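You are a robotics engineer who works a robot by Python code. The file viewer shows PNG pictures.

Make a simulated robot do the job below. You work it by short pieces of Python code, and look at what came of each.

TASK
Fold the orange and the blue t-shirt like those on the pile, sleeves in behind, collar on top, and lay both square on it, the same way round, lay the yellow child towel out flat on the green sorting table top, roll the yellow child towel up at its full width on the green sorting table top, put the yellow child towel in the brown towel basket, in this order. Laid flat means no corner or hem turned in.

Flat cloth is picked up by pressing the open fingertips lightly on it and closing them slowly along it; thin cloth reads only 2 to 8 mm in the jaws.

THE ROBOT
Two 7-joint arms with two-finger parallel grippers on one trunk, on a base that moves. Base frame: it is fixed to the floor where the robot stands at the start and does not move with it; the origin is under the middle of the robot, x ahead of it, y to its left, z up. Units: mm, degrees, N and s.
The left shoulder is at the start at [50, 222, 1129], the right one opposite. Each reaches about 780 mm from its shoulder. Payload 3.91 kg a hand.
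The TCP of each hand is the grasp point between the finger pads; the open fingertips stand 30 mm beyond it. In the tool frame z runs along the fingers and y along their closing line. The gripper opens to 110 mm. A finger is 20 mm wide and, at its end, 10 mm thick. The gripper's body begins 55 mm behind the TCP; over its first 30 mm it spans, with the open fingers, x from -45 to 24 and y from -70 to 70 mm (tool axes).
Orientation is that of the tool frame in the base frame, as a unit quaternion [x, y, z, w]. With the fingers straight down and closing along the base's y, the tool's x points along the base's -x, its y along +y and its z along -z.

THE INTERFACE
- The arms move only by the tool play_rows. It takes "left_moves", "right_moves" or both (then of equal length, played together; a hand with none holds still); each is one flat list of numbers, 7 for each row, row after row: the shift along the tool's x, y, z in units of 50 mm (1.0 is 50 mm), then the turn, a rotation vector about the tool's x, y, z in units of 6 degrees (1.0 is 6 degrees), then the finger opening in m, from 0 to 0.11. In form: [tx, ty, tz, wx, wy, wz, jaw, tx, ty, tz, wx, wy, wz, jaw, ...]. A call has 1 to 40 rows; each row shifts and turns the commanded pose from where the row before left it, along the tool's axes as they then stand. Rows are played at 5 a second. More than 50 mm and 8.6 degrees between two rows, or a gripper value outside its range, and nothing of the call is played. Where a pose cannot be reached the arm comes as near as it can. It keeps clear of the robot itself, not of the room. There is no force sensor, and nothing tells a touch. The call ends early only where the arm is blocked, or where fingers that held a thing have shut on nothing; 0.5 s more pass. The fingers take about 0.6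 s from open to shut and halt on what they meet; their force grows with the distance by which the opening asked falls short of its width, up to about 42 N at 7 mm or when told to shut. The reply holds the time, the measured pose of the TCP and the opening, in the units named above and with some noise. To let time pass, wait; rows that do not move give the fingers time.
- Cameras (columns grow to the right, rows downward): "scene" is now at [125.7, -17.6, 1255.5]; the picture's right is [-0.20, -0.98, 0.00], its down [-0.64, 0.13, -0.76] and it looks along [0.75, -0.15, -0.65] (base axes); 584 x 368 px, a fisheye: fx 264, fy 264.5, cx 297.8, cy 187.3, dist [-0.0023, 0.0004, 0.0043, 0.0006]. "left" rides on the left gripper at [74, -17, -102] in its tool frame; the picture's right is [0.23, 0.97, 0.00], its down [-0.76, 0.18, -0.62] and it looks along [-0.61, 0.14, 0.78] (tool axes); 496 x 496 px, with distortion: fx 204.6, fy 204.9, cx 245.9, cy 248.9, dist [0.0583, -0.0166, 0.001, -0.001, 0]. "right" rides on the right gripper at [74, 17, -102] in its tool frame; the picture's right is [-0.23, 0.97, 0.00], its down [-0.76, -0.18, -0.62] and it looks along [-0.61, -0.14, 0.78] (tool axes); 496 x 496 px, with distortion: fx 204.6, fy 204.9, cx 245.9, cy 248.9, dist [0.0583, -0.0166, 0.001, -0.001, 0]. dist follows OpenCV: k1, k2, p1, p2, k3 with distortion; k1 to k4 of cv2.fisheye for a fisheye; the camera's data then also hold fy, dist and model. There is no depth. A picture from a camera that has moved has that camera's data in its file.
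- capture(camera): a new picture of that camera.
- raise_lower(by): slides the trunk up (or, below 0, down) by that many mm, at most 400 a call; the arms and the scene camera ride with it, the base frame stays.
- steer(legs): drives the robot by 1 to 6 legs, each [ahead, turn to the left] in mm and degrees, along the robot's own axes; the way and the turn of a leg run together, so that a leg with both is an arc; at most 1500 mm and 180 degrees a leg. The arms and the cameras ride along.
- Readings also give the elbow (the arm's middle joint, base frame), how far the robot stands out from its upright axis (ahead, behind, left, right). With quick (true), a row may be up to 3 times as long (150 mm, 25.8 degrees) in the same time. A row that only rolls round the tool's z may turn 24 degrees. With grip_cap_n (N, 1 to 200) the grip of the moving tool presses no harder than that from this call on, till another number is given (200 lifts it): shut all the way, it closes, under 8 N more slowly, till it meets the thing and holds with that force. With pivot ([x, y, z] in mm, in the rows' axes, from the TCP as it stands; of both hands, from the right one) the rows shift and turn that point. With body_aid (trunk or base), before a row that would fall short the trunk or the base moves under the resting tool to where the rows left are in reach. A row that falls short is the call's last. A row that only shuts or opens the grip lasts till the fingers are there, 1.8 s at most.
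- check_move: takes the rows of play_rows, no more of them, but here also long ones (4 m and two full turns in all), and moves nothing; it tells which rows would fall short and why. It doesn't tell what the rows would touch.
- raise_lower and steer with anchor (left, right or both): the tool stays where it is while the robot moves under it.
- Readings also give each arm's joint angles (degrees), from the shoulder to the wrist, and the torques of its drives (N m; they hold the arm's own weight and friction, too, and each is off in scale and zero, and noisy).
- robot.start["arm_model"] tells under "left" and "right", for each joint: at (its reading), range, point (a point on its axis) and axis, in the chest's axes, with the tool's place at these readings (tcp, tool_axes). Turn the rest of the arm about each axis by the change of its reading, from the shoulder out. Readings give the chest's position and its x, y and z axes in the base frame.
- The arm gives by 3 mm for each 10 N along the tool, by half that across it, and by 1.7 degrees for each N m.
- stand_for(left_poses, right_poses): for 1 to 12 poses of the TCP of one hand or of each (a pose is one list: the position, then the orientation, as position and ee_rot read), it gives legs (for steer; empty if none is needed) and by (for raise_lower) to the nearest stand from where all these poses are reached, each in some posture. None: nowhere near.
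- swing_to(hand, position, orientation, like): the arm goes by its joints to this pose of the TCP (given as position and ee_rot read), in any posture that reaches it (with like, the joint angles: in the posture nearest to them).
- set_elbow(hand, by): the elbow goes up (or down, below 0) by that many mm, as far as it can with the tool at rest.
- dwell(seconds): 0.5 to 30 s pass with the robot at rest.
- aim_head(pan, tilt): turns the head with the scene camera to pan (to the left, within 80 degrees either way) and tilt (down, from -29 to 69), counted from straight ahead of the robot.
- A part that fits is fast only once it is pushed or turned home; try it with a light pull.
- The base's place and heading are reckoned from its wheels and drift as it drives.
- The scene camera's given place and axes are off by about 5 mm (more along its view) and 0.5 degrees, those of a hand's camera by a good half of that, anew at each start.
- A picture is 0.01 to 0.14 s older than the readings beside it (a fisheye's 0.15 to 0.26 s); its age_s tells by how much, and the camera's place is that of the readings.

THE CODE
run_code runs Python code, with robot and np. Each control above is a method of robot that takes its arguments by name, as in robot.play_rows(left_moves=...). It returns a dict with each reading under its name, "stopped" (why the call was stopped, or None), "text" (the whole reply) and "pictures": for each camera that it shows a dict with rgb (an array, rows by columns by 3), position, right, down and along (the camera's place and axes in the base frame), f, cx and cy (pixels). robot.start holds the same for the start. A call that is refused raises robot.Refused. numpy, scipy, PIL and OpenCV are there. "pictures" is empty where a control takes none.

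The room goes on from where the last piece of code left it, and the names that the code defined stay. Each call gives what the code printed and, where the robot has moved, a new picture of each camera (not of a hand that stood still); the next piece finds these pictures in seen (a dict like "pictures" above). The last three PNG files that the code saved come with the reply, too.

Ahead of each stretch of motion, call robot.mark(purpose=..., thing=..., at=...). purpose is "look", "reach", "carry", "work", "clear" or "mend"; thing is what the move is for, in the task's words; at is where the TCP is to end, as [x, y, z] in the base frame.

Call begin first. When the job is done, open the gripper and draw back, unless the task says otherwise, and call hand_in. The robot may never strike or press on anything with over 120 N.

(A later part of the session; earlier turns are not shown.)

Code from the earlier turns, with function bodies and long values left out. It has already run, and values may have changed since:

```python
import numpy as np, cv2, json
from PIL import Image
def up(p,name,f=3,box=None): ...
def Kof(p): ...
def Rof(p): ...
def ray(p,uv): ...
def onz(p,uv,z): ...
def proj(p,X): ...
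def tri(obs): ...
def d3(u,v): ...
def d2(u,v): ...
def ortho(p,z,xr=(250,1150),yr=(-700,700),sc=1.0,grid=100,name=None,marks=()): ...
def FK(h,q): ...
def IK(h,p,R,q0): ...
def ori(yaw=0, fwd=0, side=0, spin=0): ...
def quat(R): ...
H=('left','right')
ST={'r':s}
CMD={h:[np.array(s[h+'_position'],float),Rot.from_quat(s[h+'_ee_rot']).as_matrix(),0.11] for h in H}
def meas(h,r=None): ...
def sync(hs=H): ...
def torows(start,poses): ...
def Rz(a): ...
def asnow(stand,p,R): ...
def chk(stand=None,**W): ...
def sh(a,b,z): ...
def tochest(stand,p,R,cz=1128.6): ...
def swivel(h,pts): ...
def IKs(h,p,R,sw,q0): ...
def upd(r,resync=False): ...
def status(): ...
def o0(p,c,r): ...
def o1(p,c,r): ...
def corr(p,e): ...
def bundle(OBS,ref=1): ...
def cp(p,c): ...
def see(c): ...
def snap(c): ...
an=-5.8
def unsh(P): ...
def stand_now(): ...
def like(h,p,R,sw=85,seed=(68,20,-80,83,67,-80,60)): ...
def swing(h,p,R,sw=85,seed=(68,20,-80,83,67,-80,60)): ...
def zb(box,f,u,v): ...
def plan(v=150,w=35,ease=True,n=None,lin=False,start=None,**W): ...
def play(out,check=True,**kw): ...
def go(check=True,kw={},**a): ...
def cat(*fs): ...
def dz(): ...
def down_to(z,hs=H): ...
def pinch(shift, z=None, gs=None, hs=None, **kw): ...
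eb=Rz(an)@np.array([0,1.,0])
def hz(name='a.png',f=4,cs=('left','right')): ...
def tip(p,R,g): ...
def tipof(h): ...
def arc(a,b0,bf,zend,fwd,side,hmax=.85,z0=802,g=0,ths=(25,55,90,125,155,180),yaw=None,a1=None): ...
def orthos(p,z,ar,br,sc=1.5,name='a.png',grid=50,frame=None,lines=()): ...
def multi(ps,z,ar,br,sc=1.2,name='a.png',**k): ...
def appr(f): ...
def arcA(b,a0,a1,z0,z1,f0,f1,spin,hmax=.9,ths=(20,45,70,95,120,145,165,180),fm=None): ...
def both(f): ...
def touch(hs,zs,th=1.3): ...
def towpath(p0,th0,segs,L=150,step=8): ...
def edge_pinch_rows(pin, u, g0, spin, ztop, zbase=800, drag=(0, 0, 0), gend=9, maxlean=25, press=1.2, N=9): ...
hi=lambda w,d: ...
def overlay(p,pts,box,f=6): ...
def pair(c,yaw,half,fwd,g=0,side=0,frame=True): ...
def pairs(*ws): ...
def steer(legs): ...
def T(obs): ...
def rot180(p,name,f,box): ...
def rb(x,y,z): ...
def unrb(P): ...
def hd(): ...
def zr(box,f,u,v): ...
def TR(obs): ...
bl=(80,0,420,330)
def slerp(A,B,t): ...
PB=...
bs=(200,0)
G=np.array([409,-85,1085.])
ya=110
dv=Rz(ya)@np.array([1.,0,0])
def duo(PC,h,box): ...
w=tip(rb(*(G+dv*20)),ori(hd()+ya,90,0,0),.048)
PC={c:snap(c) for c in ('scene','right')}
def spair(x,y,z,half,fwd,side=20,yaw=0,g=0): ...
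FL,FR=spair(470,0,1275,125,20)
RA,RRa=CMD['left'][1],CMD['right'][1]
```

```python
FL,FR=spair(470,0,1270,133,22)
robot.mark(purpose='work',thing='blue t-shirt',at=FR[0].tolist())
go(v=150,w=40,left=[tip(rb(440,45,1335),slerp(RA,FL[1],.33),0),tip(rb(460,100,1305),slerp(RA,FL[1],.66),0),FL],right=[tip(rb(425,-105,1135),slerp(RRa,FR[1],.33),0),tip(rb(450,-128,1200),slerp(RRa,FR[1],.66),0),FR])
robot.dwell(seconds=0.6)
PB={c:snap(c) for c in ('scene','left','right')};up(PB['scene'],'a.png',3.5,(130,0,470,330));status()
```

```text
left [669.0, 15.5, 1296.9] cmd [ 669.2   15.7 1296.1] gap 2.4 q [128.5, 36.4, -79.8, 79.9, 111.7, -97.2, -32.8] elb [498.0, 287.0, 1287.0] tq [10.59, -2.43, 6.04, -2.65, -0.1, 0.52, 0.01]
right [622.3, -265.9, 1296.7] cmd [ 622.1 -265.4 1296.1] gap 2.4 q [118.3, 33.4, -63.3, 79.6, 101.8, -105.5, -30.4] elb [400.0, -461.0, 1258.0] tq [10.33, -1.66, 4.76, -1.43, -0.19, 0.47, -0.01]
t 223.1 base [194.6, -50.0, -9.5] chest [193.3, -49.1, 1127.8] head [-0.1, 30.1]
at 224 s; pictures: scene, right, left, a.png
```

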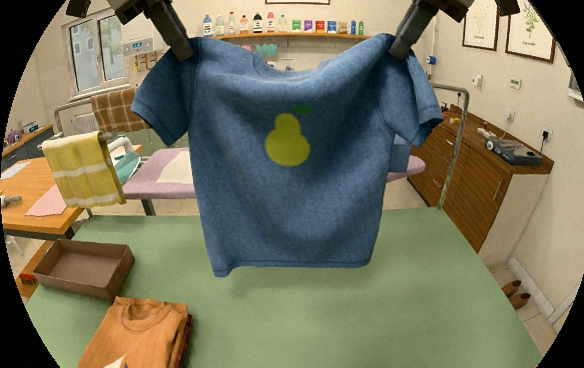

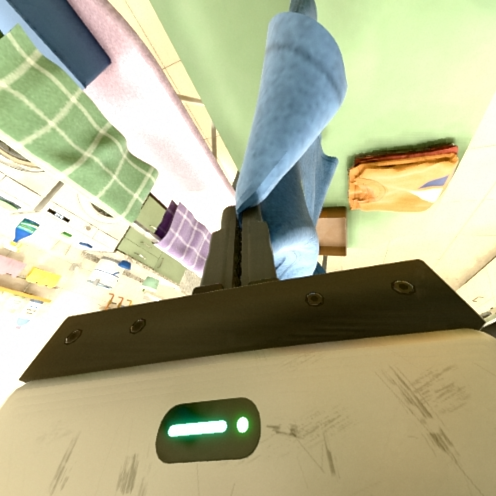

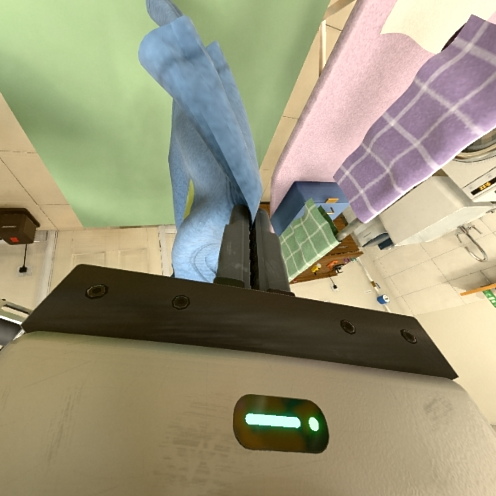

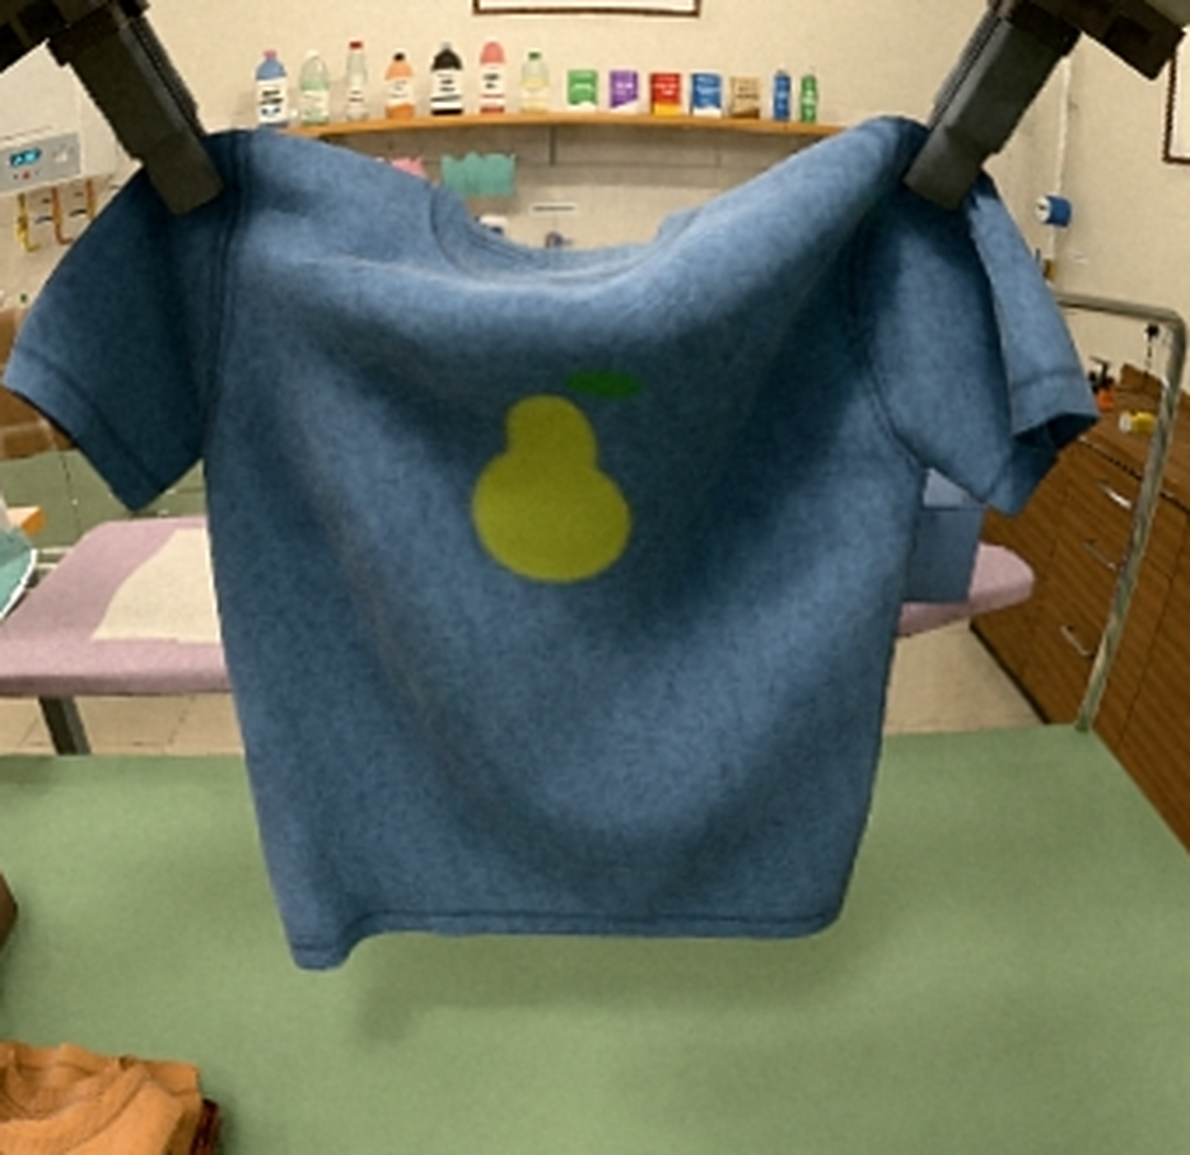

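```python
robot.mark(purpose='carry',thing='blue t-shirt',at=sh(430,120,1290).tolist())
go(v=80,**pairs(spair(480,0,1265,144,25)))
up(snap('scene'),'a.png',3,(130,0,470,330))
steer([[0,44],[-128,0],[0,-40.5]]);upd(robot.aim_head(pan=0,tilt=48))
print(unsh(ST['r']['chest position']),hd()-an);dz()
multi([snap('scene')],800,(-100,620),(-420,700),.9,'b.png',grid=100)
```

```text
['robot x, y, heading: [87.3, -124.1, -6.1]']
[-314.2  126.2 1127.8] -0.2999999999999998
left cmd [ 566.6  -21.3 1290.9] err [ 0.  -0.6  0.2] gap 2.4 tq [10.99, -2.59, 5.95, -2.38, -0.15, 0.47, -0.05]
right cmd [ 533.7 -326.3 1290.6] err [-0.1 -0.5 -0.1] gap 2.4 tq [10.85, -1.24, 4.84, -1.27, -0.23, 0.45, 0.05]
at 232 s; pictures: scene, right, left, a.png, b.png
```

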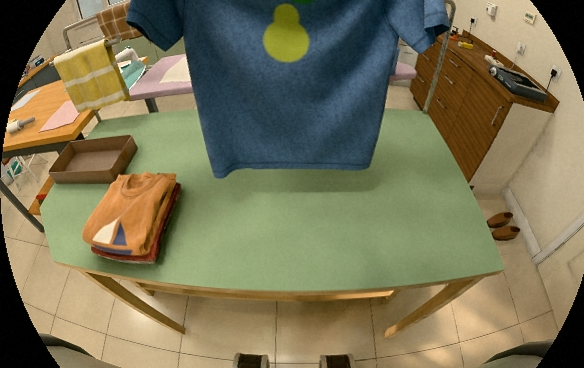

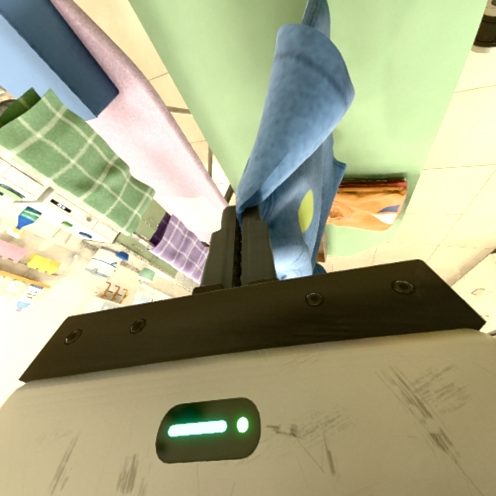

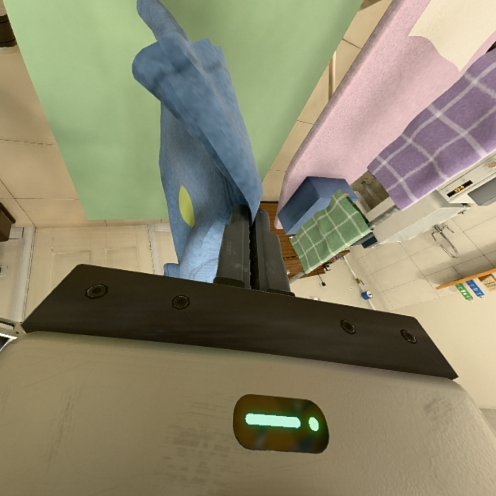

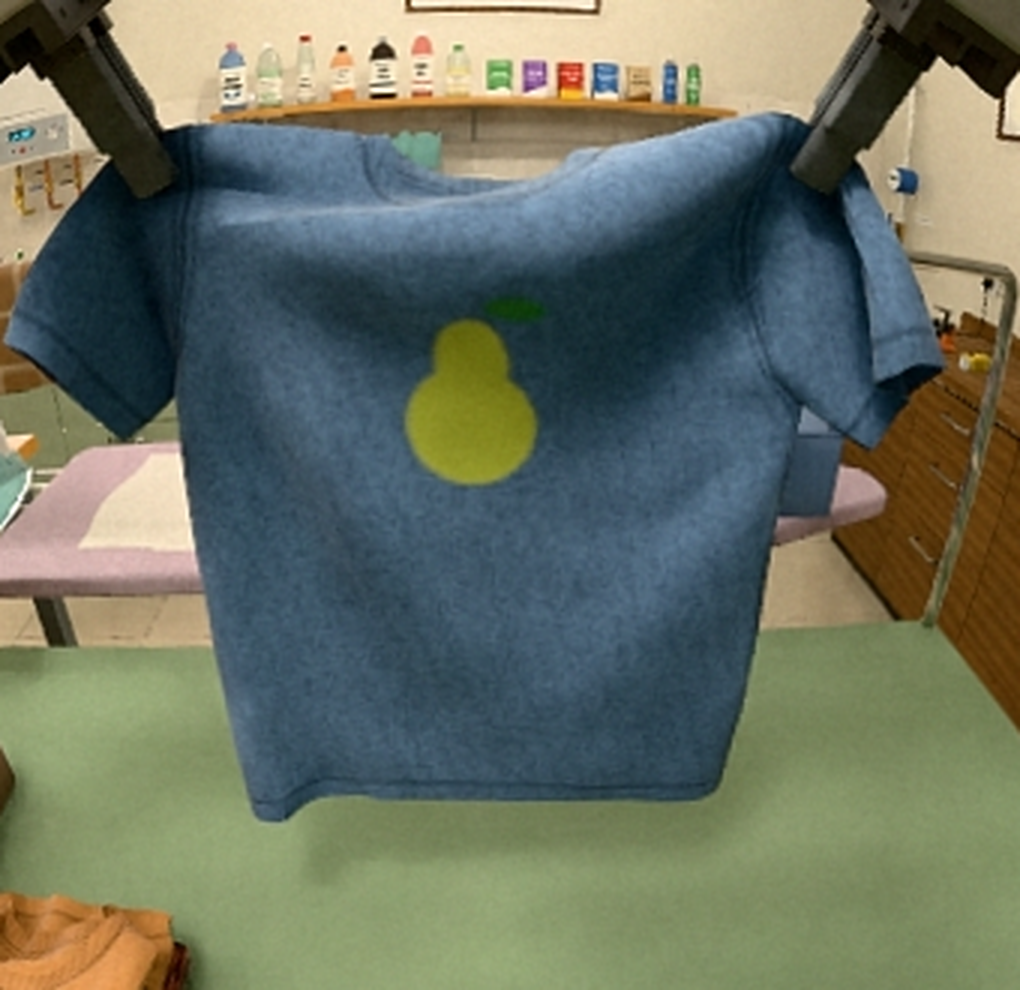

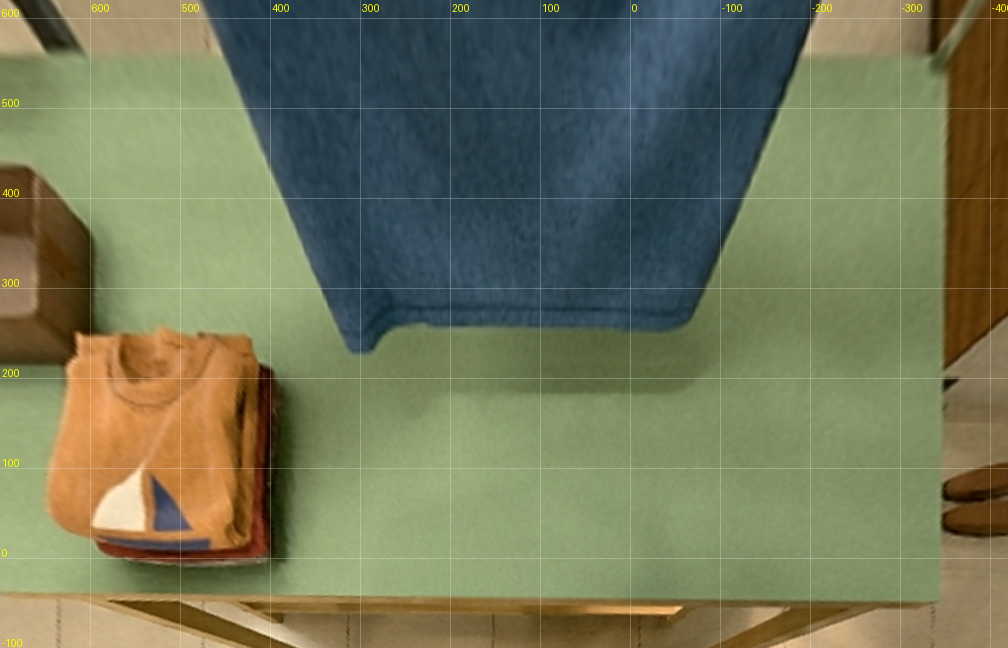

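```python
def lp(a,z,fwd,half=149,side=18,b=120): return pair((a,b,z),0,half,fwd,0,side)
robot.mark(purpose='carry',thing='blue t-shirt',at=sh(0,-30,835).tolist())
W1=pairs(lp(330,1235,50),lp(455,1215,72),lp(445,1170,70),lp(370,1100,62),lp(250,1025,52),lp(150,975,45))
W2=pairs(lp(75,905,42),lp(15,845,42),lp(-14,814,42))
print(chk(left=W1['left']+W2['left'],right=W1['right']+W2['right']))
go(v=200,**W1)
multi([snap('scene')],802,(-80,520),(-200,420),1.4,'a.png');dz()
```

```text
left hand would fall short: row 7, 8, 9 (row 7: joint 4 at its end (1 is at the shoulder); short by 34.0 mm and 1.0 degrees; the last pose is in reach with the trunk moved by 50.0 mm; with body_aid the robot looks for a place from which the rows are in reach)
right hand would fall short: row 7, 8, 9 (row 7: joint 4 at its end (1 is at the shoulder); short by 27.0 mm and 1.0 degrees; the last pose is in reach with the trunk moved by 50.0 mm; with body_aid the robot looks for a place from which the rows are in reach)
left cmd [541.7 -18.9 995.2] err [ 0.2 -0.9 -0.4] gap 2.4 tq [9.12, -1.26, 6.79, -0.56, -0.37, 0.15, -0.06]
right cmd [ 510.2 -328.4  995.2] err [ 0.2  0.1 -0.6] gap 2.4 tq [8.24, 0.47, 5.68, 0.14, -0.57, 0.19, -0.03]
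at 236 s; pictures: scene, right, left, a.png
```

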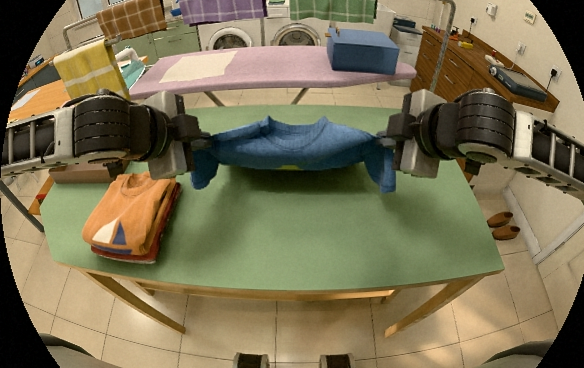

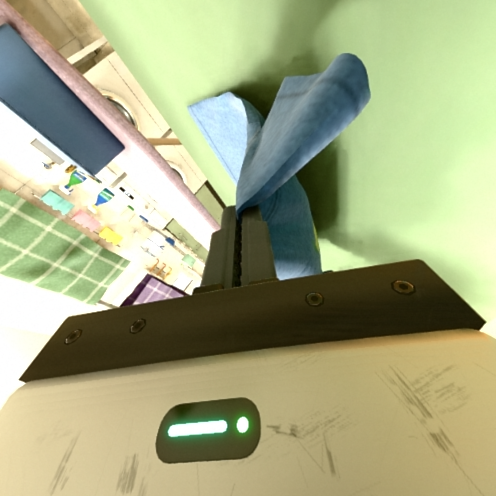

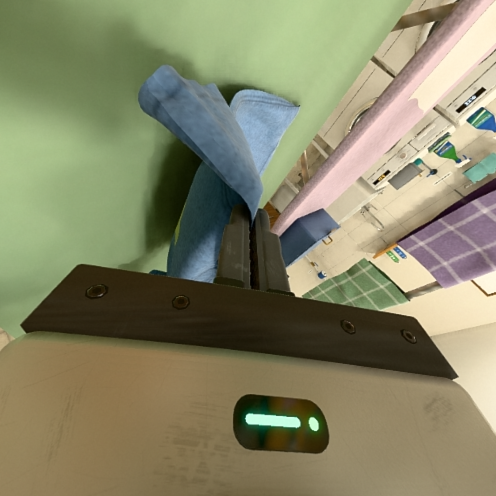

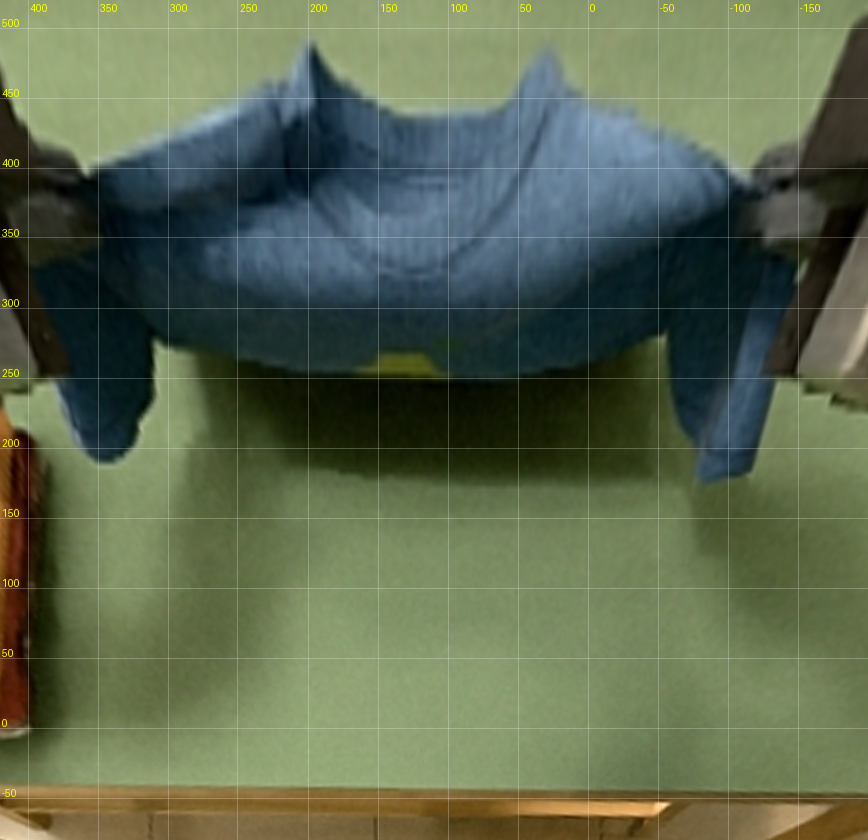

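```python
W2=pairs(lp(100,925,35,149,10),lp(68,888,30,138,4),lp(35,848,28,120,4),lp(8,824,28,134,10),lp(-8,812,28,149,16))
go(v=110,**W2)
multi([snap('scene')],802,(-100,460),(-180,420),1.5,'a.png');hz('b.png');dz()
```

```text
Traceback (most recent call last):
  File "code79", line 3, in <module>
    go(v=110,**W2)
    ~~^^^^^^^^^^^^
  File "code14", line 40, in go
    def go(check=True,kw={},**a): return play(plan(**a),check,**kw)
                                         ~~~~^^^^^^^^^^^^^^^^^^^^^^
  File "code14", line 34, in play
    if 'every row is in reach' not in t: raise RuntimeError('NOT PLAYED: '+t)
                                         ^^^^^^^^^^^^^^^^^^^^^^^^^^^^^^^^^^^^
RuntimeError: NOT PLAYED: left hand would fall short: row 10, 11, 12 (row 10: joint 4 at its end (1 is at the shoulder); short by 17.0 mm and 2.0 degrees; the last pose is in reach with the trunk moved by 50.0 mm; with body_aid the robot looks for a place from which the rows are in reach)
right hand would fall short: row 10, 11, 12 (row 10: joint 4 at its end (1 is at the shoulder); short by 17.0 mm and 2.0 degrees; the last pose is in reach with the trunk moved by 50.0 mm; with body_aid the robot looks for a place from which the rows are in reach)
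at 237 s; pictures: scene
```

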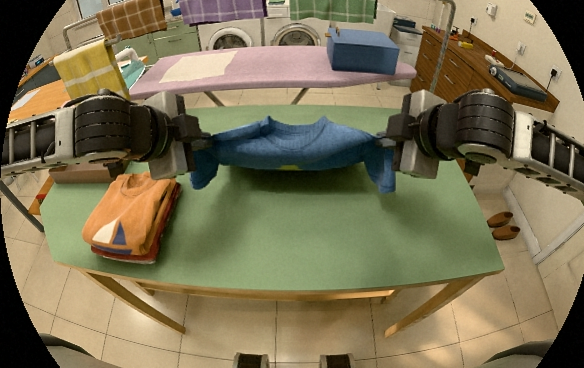

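```python
pts=FK('left',[60,40,-60,144,60,-80,0])[2];print('min reach',np.linalg.norm(pts[5]-pts[1]));pts=FK('left',[60,40,-60,4,60,-80,0])[2];print('max',np.linalg.norm(pts[5]-pts[1]))
W2=pairs(lp(100,925,35,149,10),lp(68,888,30,138,4),lp(35,848,24,120,4),lp(8,824,20,134,10),lp(-8,812,18,149,16))
go(v=110,**W2)
multi([snap('scene')],802,(-100,460),(-180,420),1.5,'a.png');hz('b.png');dz()
```

```text
min reach 219.3289135559545
max 586.6729458551001
left cmd [396.5  -2.8 839.4] err [ 1.1 -0.8 -0.3] gap 2.4 tq [7.53, 0.41, 4.76, 2.77, -0.14, 0.11, 0.05]
right cmd [ 364.8 -314.9  839.4] err [ 0.6  0.4 -0.7] gap 2.4 tq [5.29, 1.85, 3.94, 1.95, -0.2, 0.27, 0.03]
at 240 s; pictures: scene, right, left, a.png, b.png
```

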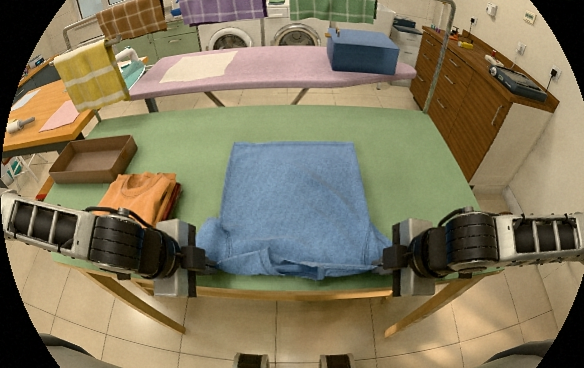

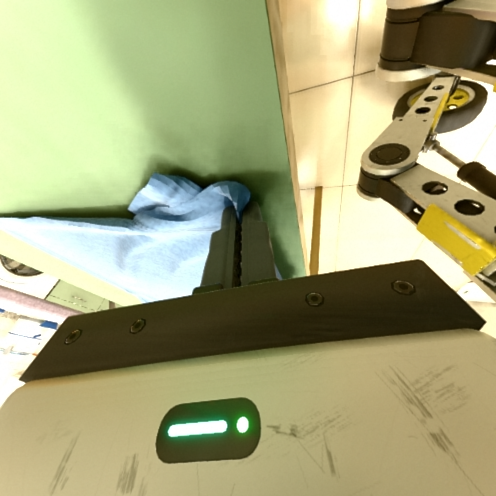

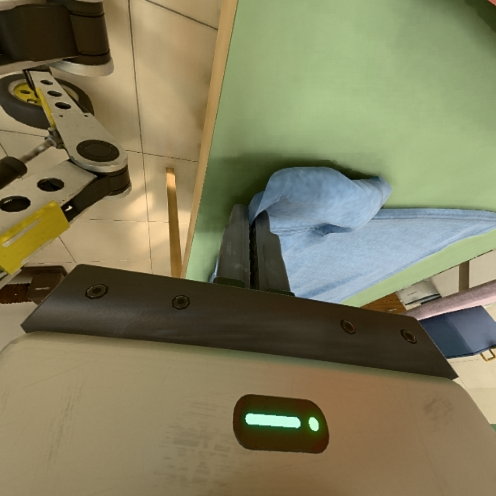

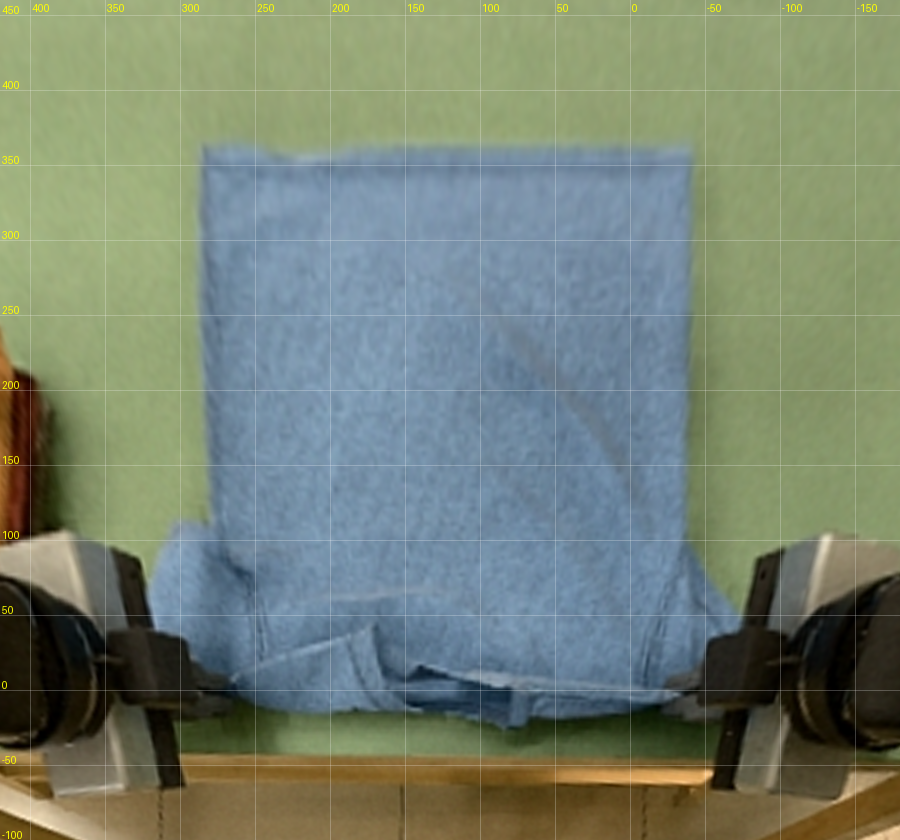

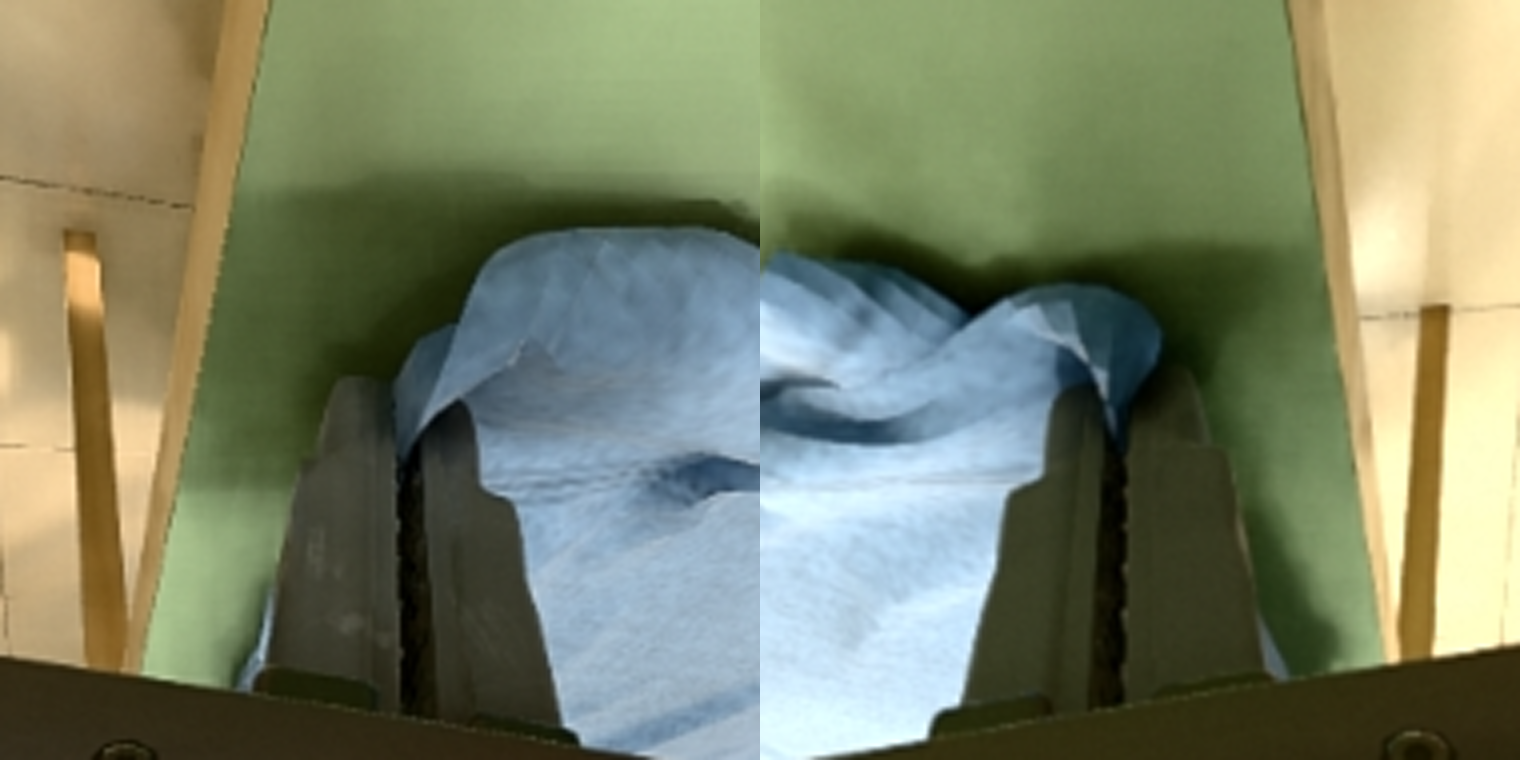

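```python
robot.mark(purpose='clear',thing='blue t-shirt',at=sh(70,50,900).tolist())
def lg(a,z,fwd,half,side,g,b=120): return pair((a,b,z),0,half,fwd,g,side)
play(cat(dict(n=3,ease=False,**pairs(lg(-20,812,10,149,10,.028))),
  dict(v=80,**pairs(lg(-48,809,0,149,0,.028),lg(-52,850,0,149,0,.028))),
  dict(v=160,**pairs(lg(30,890,0,130,0,.02),lg(85,885,0,110,0,.012)))))
PB={c:snap(c) for c in ('scene','left','right')}
multi([PB['scene']],804,(-110,400),(-180,420),1.6,'a.png');multi([PB['left'],PB['right']],804,(-110,200),(-160,400),1.4,'b.png')
```

```text
at 244 s; pictures: scene, right, left, a.png, b.png
```

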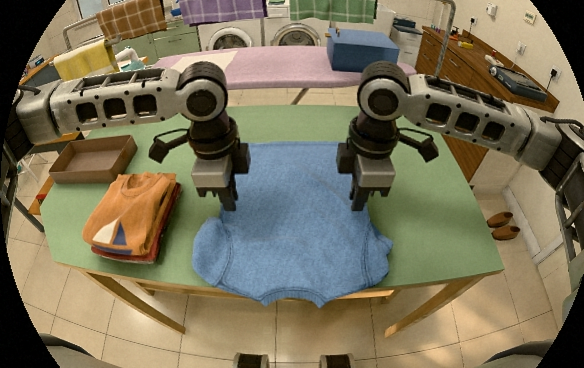

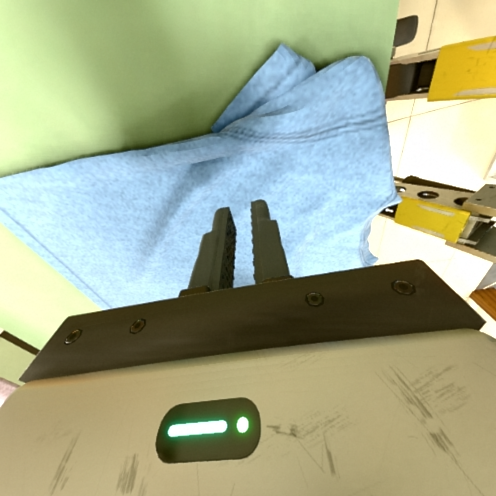

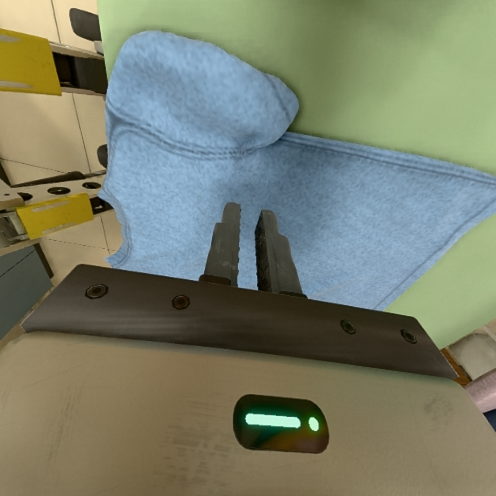

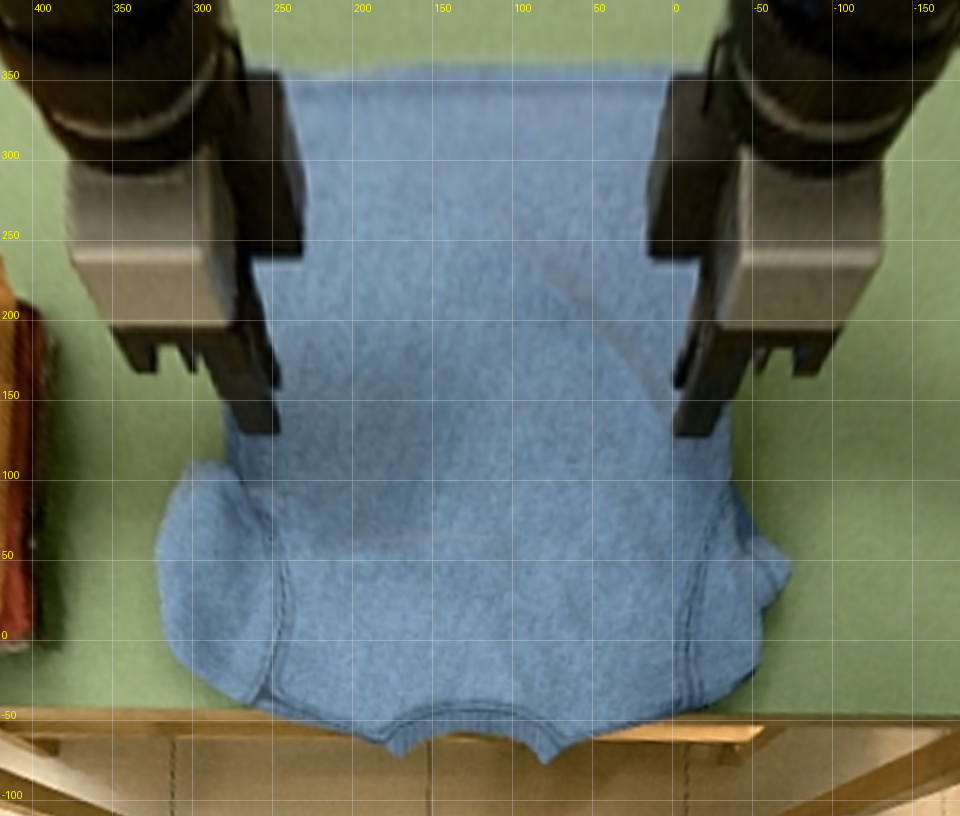

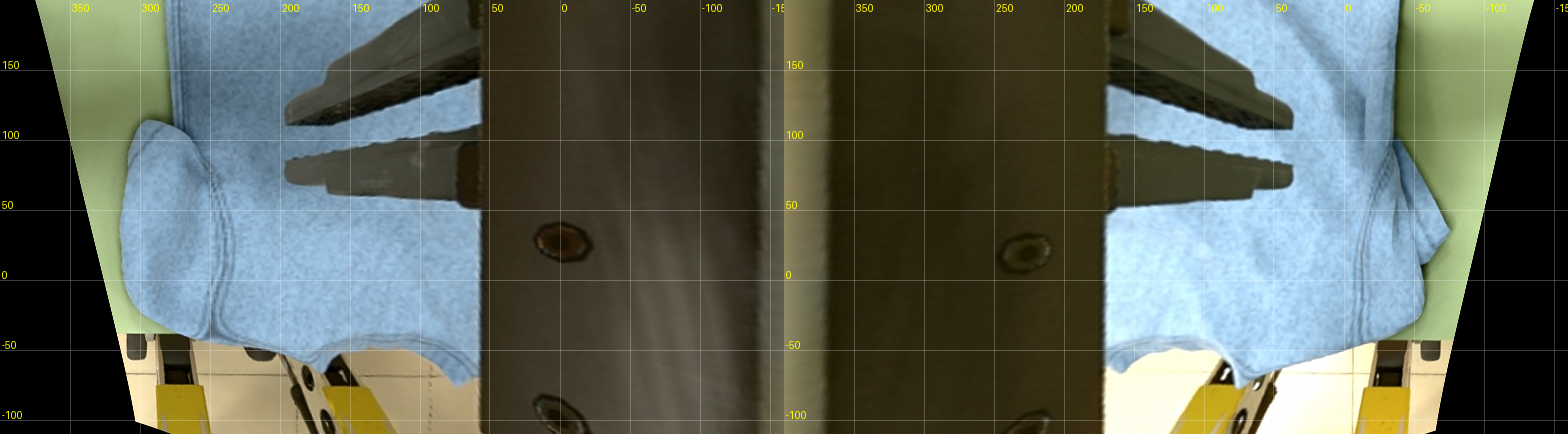

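```python
st0,_=stand_now()
def vst(d,dh=0):
    x,y,h=ST['r']['robot x, y, heading'];return (x+d*np.cos(np.radians(h)),y+d*np.sin(np.radians(h)),h+dh)
for d in (80,):
    v=vst(d)
    print('L',chk(v,left=[tip(sh(250,262,880),ori(an,5,0,-40),.034),tip(sh(336,278,801),ori(an,6),.034)]+arc(336,262,215,815,18,28,hmax=.95),right=[tip(sh(20,150,880),ori(an,0,0,40),.05),tip(sh(8,305,801),ori(an),.05)]+arc(8,285,218,820,0,28))[:400])
    print('R',chk(v,right=[tip(sh(250,-20,880),ori(an,5,0,40),.034),tip(sh(336,-36,801),ori(an,6),.034)]+arc(336,-20,29,815,18,-28,hmax=.95),left=[tip(sh(20,100,880),ori(an,0,0,-40),.05),tip(sh(0,-48,801),ori(an),.05)]+arc(0,-30,26,820,0,-28))[:400])
    for f in (0,-4,-7): print('H',f,chk(v,left=[tip(sh(354,190,801),ori(an,f,0,-90),.034)],right=[tip(sh(354,54,801),ori(an,f,0,90),.034)])[:200])
```

```text
L every row is in reach
R every row is in reach
H 0 every row is in reach
H -4 every row is in reach
H -7 left hand would fall short: row 1 (row 1: joint 4 at its end (1 is at the shoulder); short by 8.0 mm and 0.0 degrees; the last pose is in reach with the trunk moved by -50.0 mm; with body_aid the robo
at 244 s; pictures: scene
```

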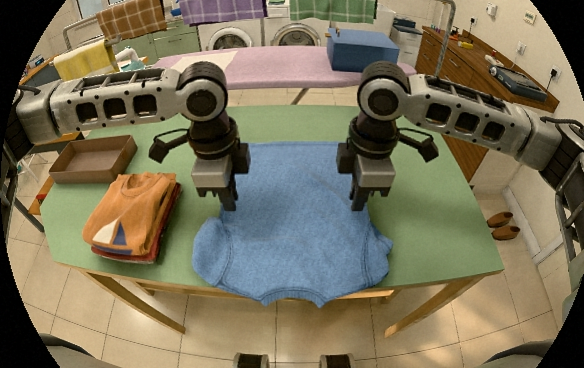

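```python
robot.mark(purpose='reach',thing='blue t-shirt',at=sh(336,278,850).tolist())
steer([[80,0]]);upd(robot.aim_head(pan=0,tilt=56));print(unsh(ST['r']['chest position']),hd()-an)
PS=snap('scene')
go(v=200,w=42,left=[tip(sh(290,265,885),ori(an,5,0,-45),.034),tip(sh(330,278,865),ori(an,6,0,-8),.034),tip(sh(336,278,825),ori(an,6),.034)],
  right=[tip(sh(40,130,885),ori(an,0,0,45),.055),tip(sh(10,280,880),ori(an,0,0,8),.055),tip(sh(8,303,845),ori(an),.055)])
PB={c:snap(c) for c in ('left','right')}
multi([PS],803,(-110,400),(-120,360),1.4,'a.png')
Image.fromarray(np.hstack([np.array(orthos(PB['left'],802,(240,400),(200,340),4,None,25)),np.array(orthos(PB['right'],810,(-70,90),(220,360),4,None,25))])).save('b.png')
```

```text
['robot x, y, heading: [164.2, -131.4, -6.1]']
[-235.7  125.6 1128.2] -0.2999999999999998
at 250 s; pictures: scene, right, left, a.png, b.png
```

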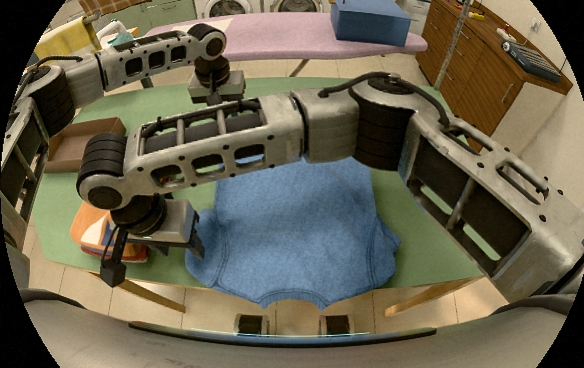

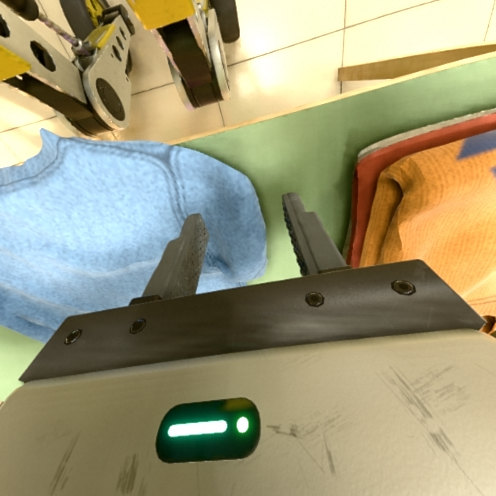

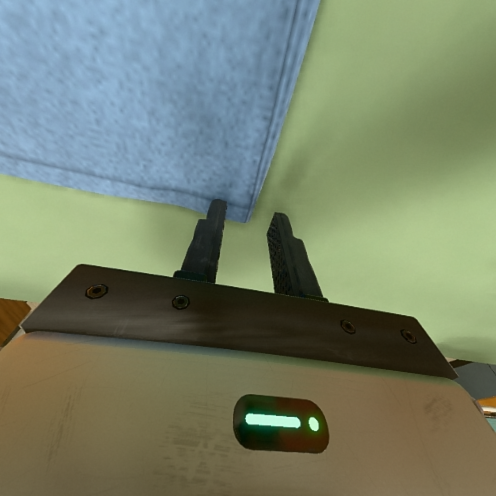

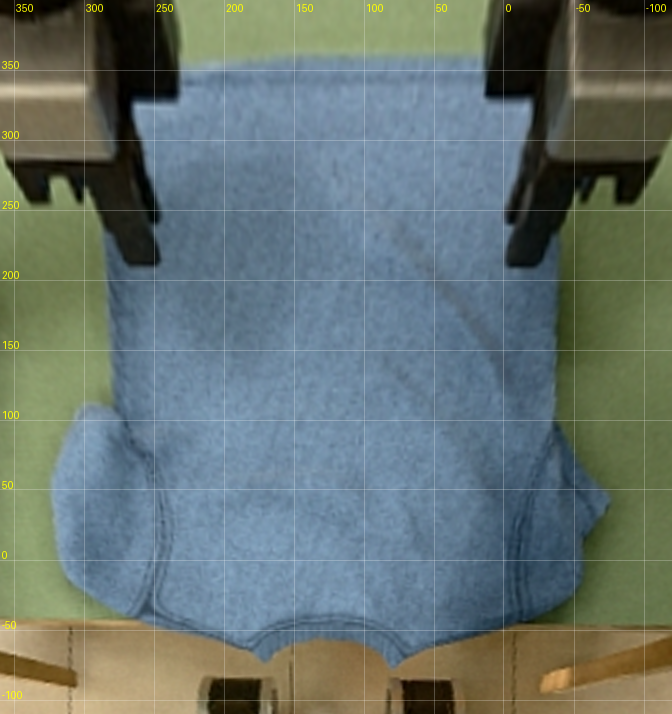

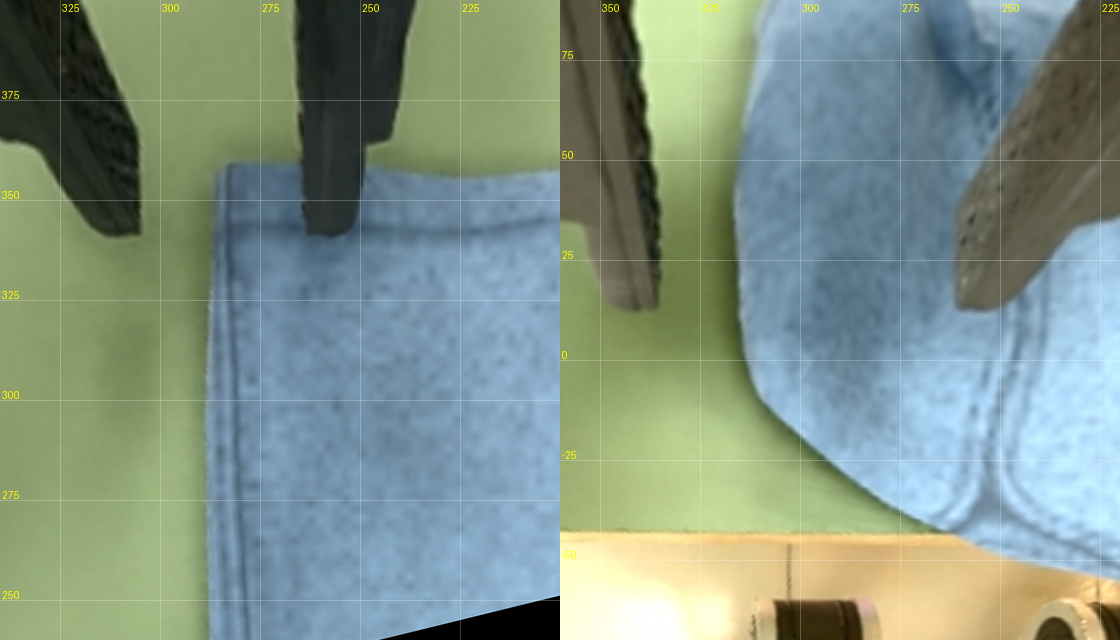

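```python
robot.mark(purpose='work',thing='blue t-shirt',at=sh(334,150,842).tolist())
go(v=50,left=[tip(sh(334,280,801.3),ori(an,6),.034)],right=[tip(sh(8,309,801.5),ori(an,0,-5),.044)]);dz()
pinch({'left':-eb*1.1,'right':-eb*1.1});dz();hz('b.png')
print([unsh(tipof(h)) for h in H])
assert ST['r']['left_finger_gap']>1 and ST['r']['right_finger_gap']>1
go(v=120,left=arc(334,264,213,815,18,30,hmax=.95),right=arc(8,287,218,820,0,30,hmax=.9))
multi([snap('scene'),snap('left'),snap('right')],808,(-110,400),(-80,300),1.3)
```

```text
Traceback (most recent call last):
  File "code84", line 3, in <module>
    go(v=50,left=[tip(sh(334,280,801.3),ori(an,6),.034)],right=[tip(sh(8,309,801.5),ori(an,0,-5),.044)]);dz()
    ~~^^^^^^^^^^^^^^^^^^^^^^^^^^^^^^^^^^^^^^^^^^^^^^^^^^^^^^^^^^^^^^^^^^^^^^^^^^^^^^^^^^^^^^^^^^^^^^^^^^
  File "code14", line 40, in go
    def go(check=True,kw={},**a): return play(plan(**a),check,**kw)
                                         ~~~~^^^^^^^^^^^^^^^^^^^^^^
  File "code14", line 34, in play
    if 'every row is in reach' not in t: raise RuntimeError('NOT PLAYED: '+t)
                                         ^^^^^^^^^^^^^^^^^^^^^^^^^^^^^^^^^^^^
RuntimeError: NOT PLAYED: right hand would fall short: row 5 (row 5: joint 2 at its end (1 is at the shoulder); short by 7.0 mm and 1.0 degrees; no clear posture reaches the last pose from here; it does with the tool turned by [1.0, 15.0, -1.0] degrees about the base axes; with body_aid the robot looks for a place from which the rows are in reach)
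at 250 s; pictures: scene
```

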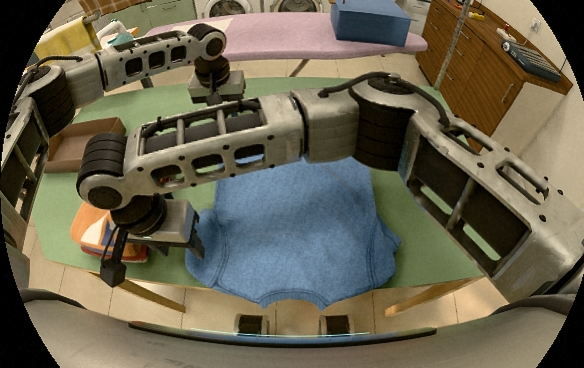

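```python
go(v=50,left=[tip(sh(334,280,801.3),ori(an,6),.034)],right=[tip(sh(12,307,802.5),ori(an,-3,0),.044)]);dz()
pinch({'left':-eb*1.1,'right':-eb*1.1});dz();hz('b.png')
print([unsh(tipof(h)) for h in H])
assert ST['r']['left_finger_gap']>1 and ST['r']['right_finger_gap']>1
go(v=120,left=arc(334,264,213,815,18,30,hmax=.95),right=arc(12,286,218,820,0,30,hmax=.9))
multi([snap('scene'),snap('left'),snap('right')],808,(-110,400),(-80,300),1.3)
```

```text
left cmd [743.2 -34.9 831.1] err [ 0.7 -0.1  1.8] gap 32.4 tq [14.19, 1.33, 5.82, -0.55, -0.2, -0.03, 0.04]
right cmd [430.2  24.  832.5] err [-0.8 -0.7  1.3] gap 44.4 tq [8.51, -3.38, 5.6, 1.25, 0.03, -0.02, -0.03]
left cmd [741.5 -51.3 831.1] err [0.5 1.6 2. ] gap 2.9 tq [13.38, -1.28, 5.86, 0.06, 0.09, 0.24, 0.03]
right cmd [428.    2.2 832.5] err [-0.6 -0.8  1.2] gap 3.8 tq [8.67, -2.58, 5.84, 1.52, 0.07, -0.15, -0.01]
[array([334. , 263.5, 801.3]), array([ 12. , 285. , 802.5])]
at 256 s; pictures: scene, right, left, b.png, a.png
```

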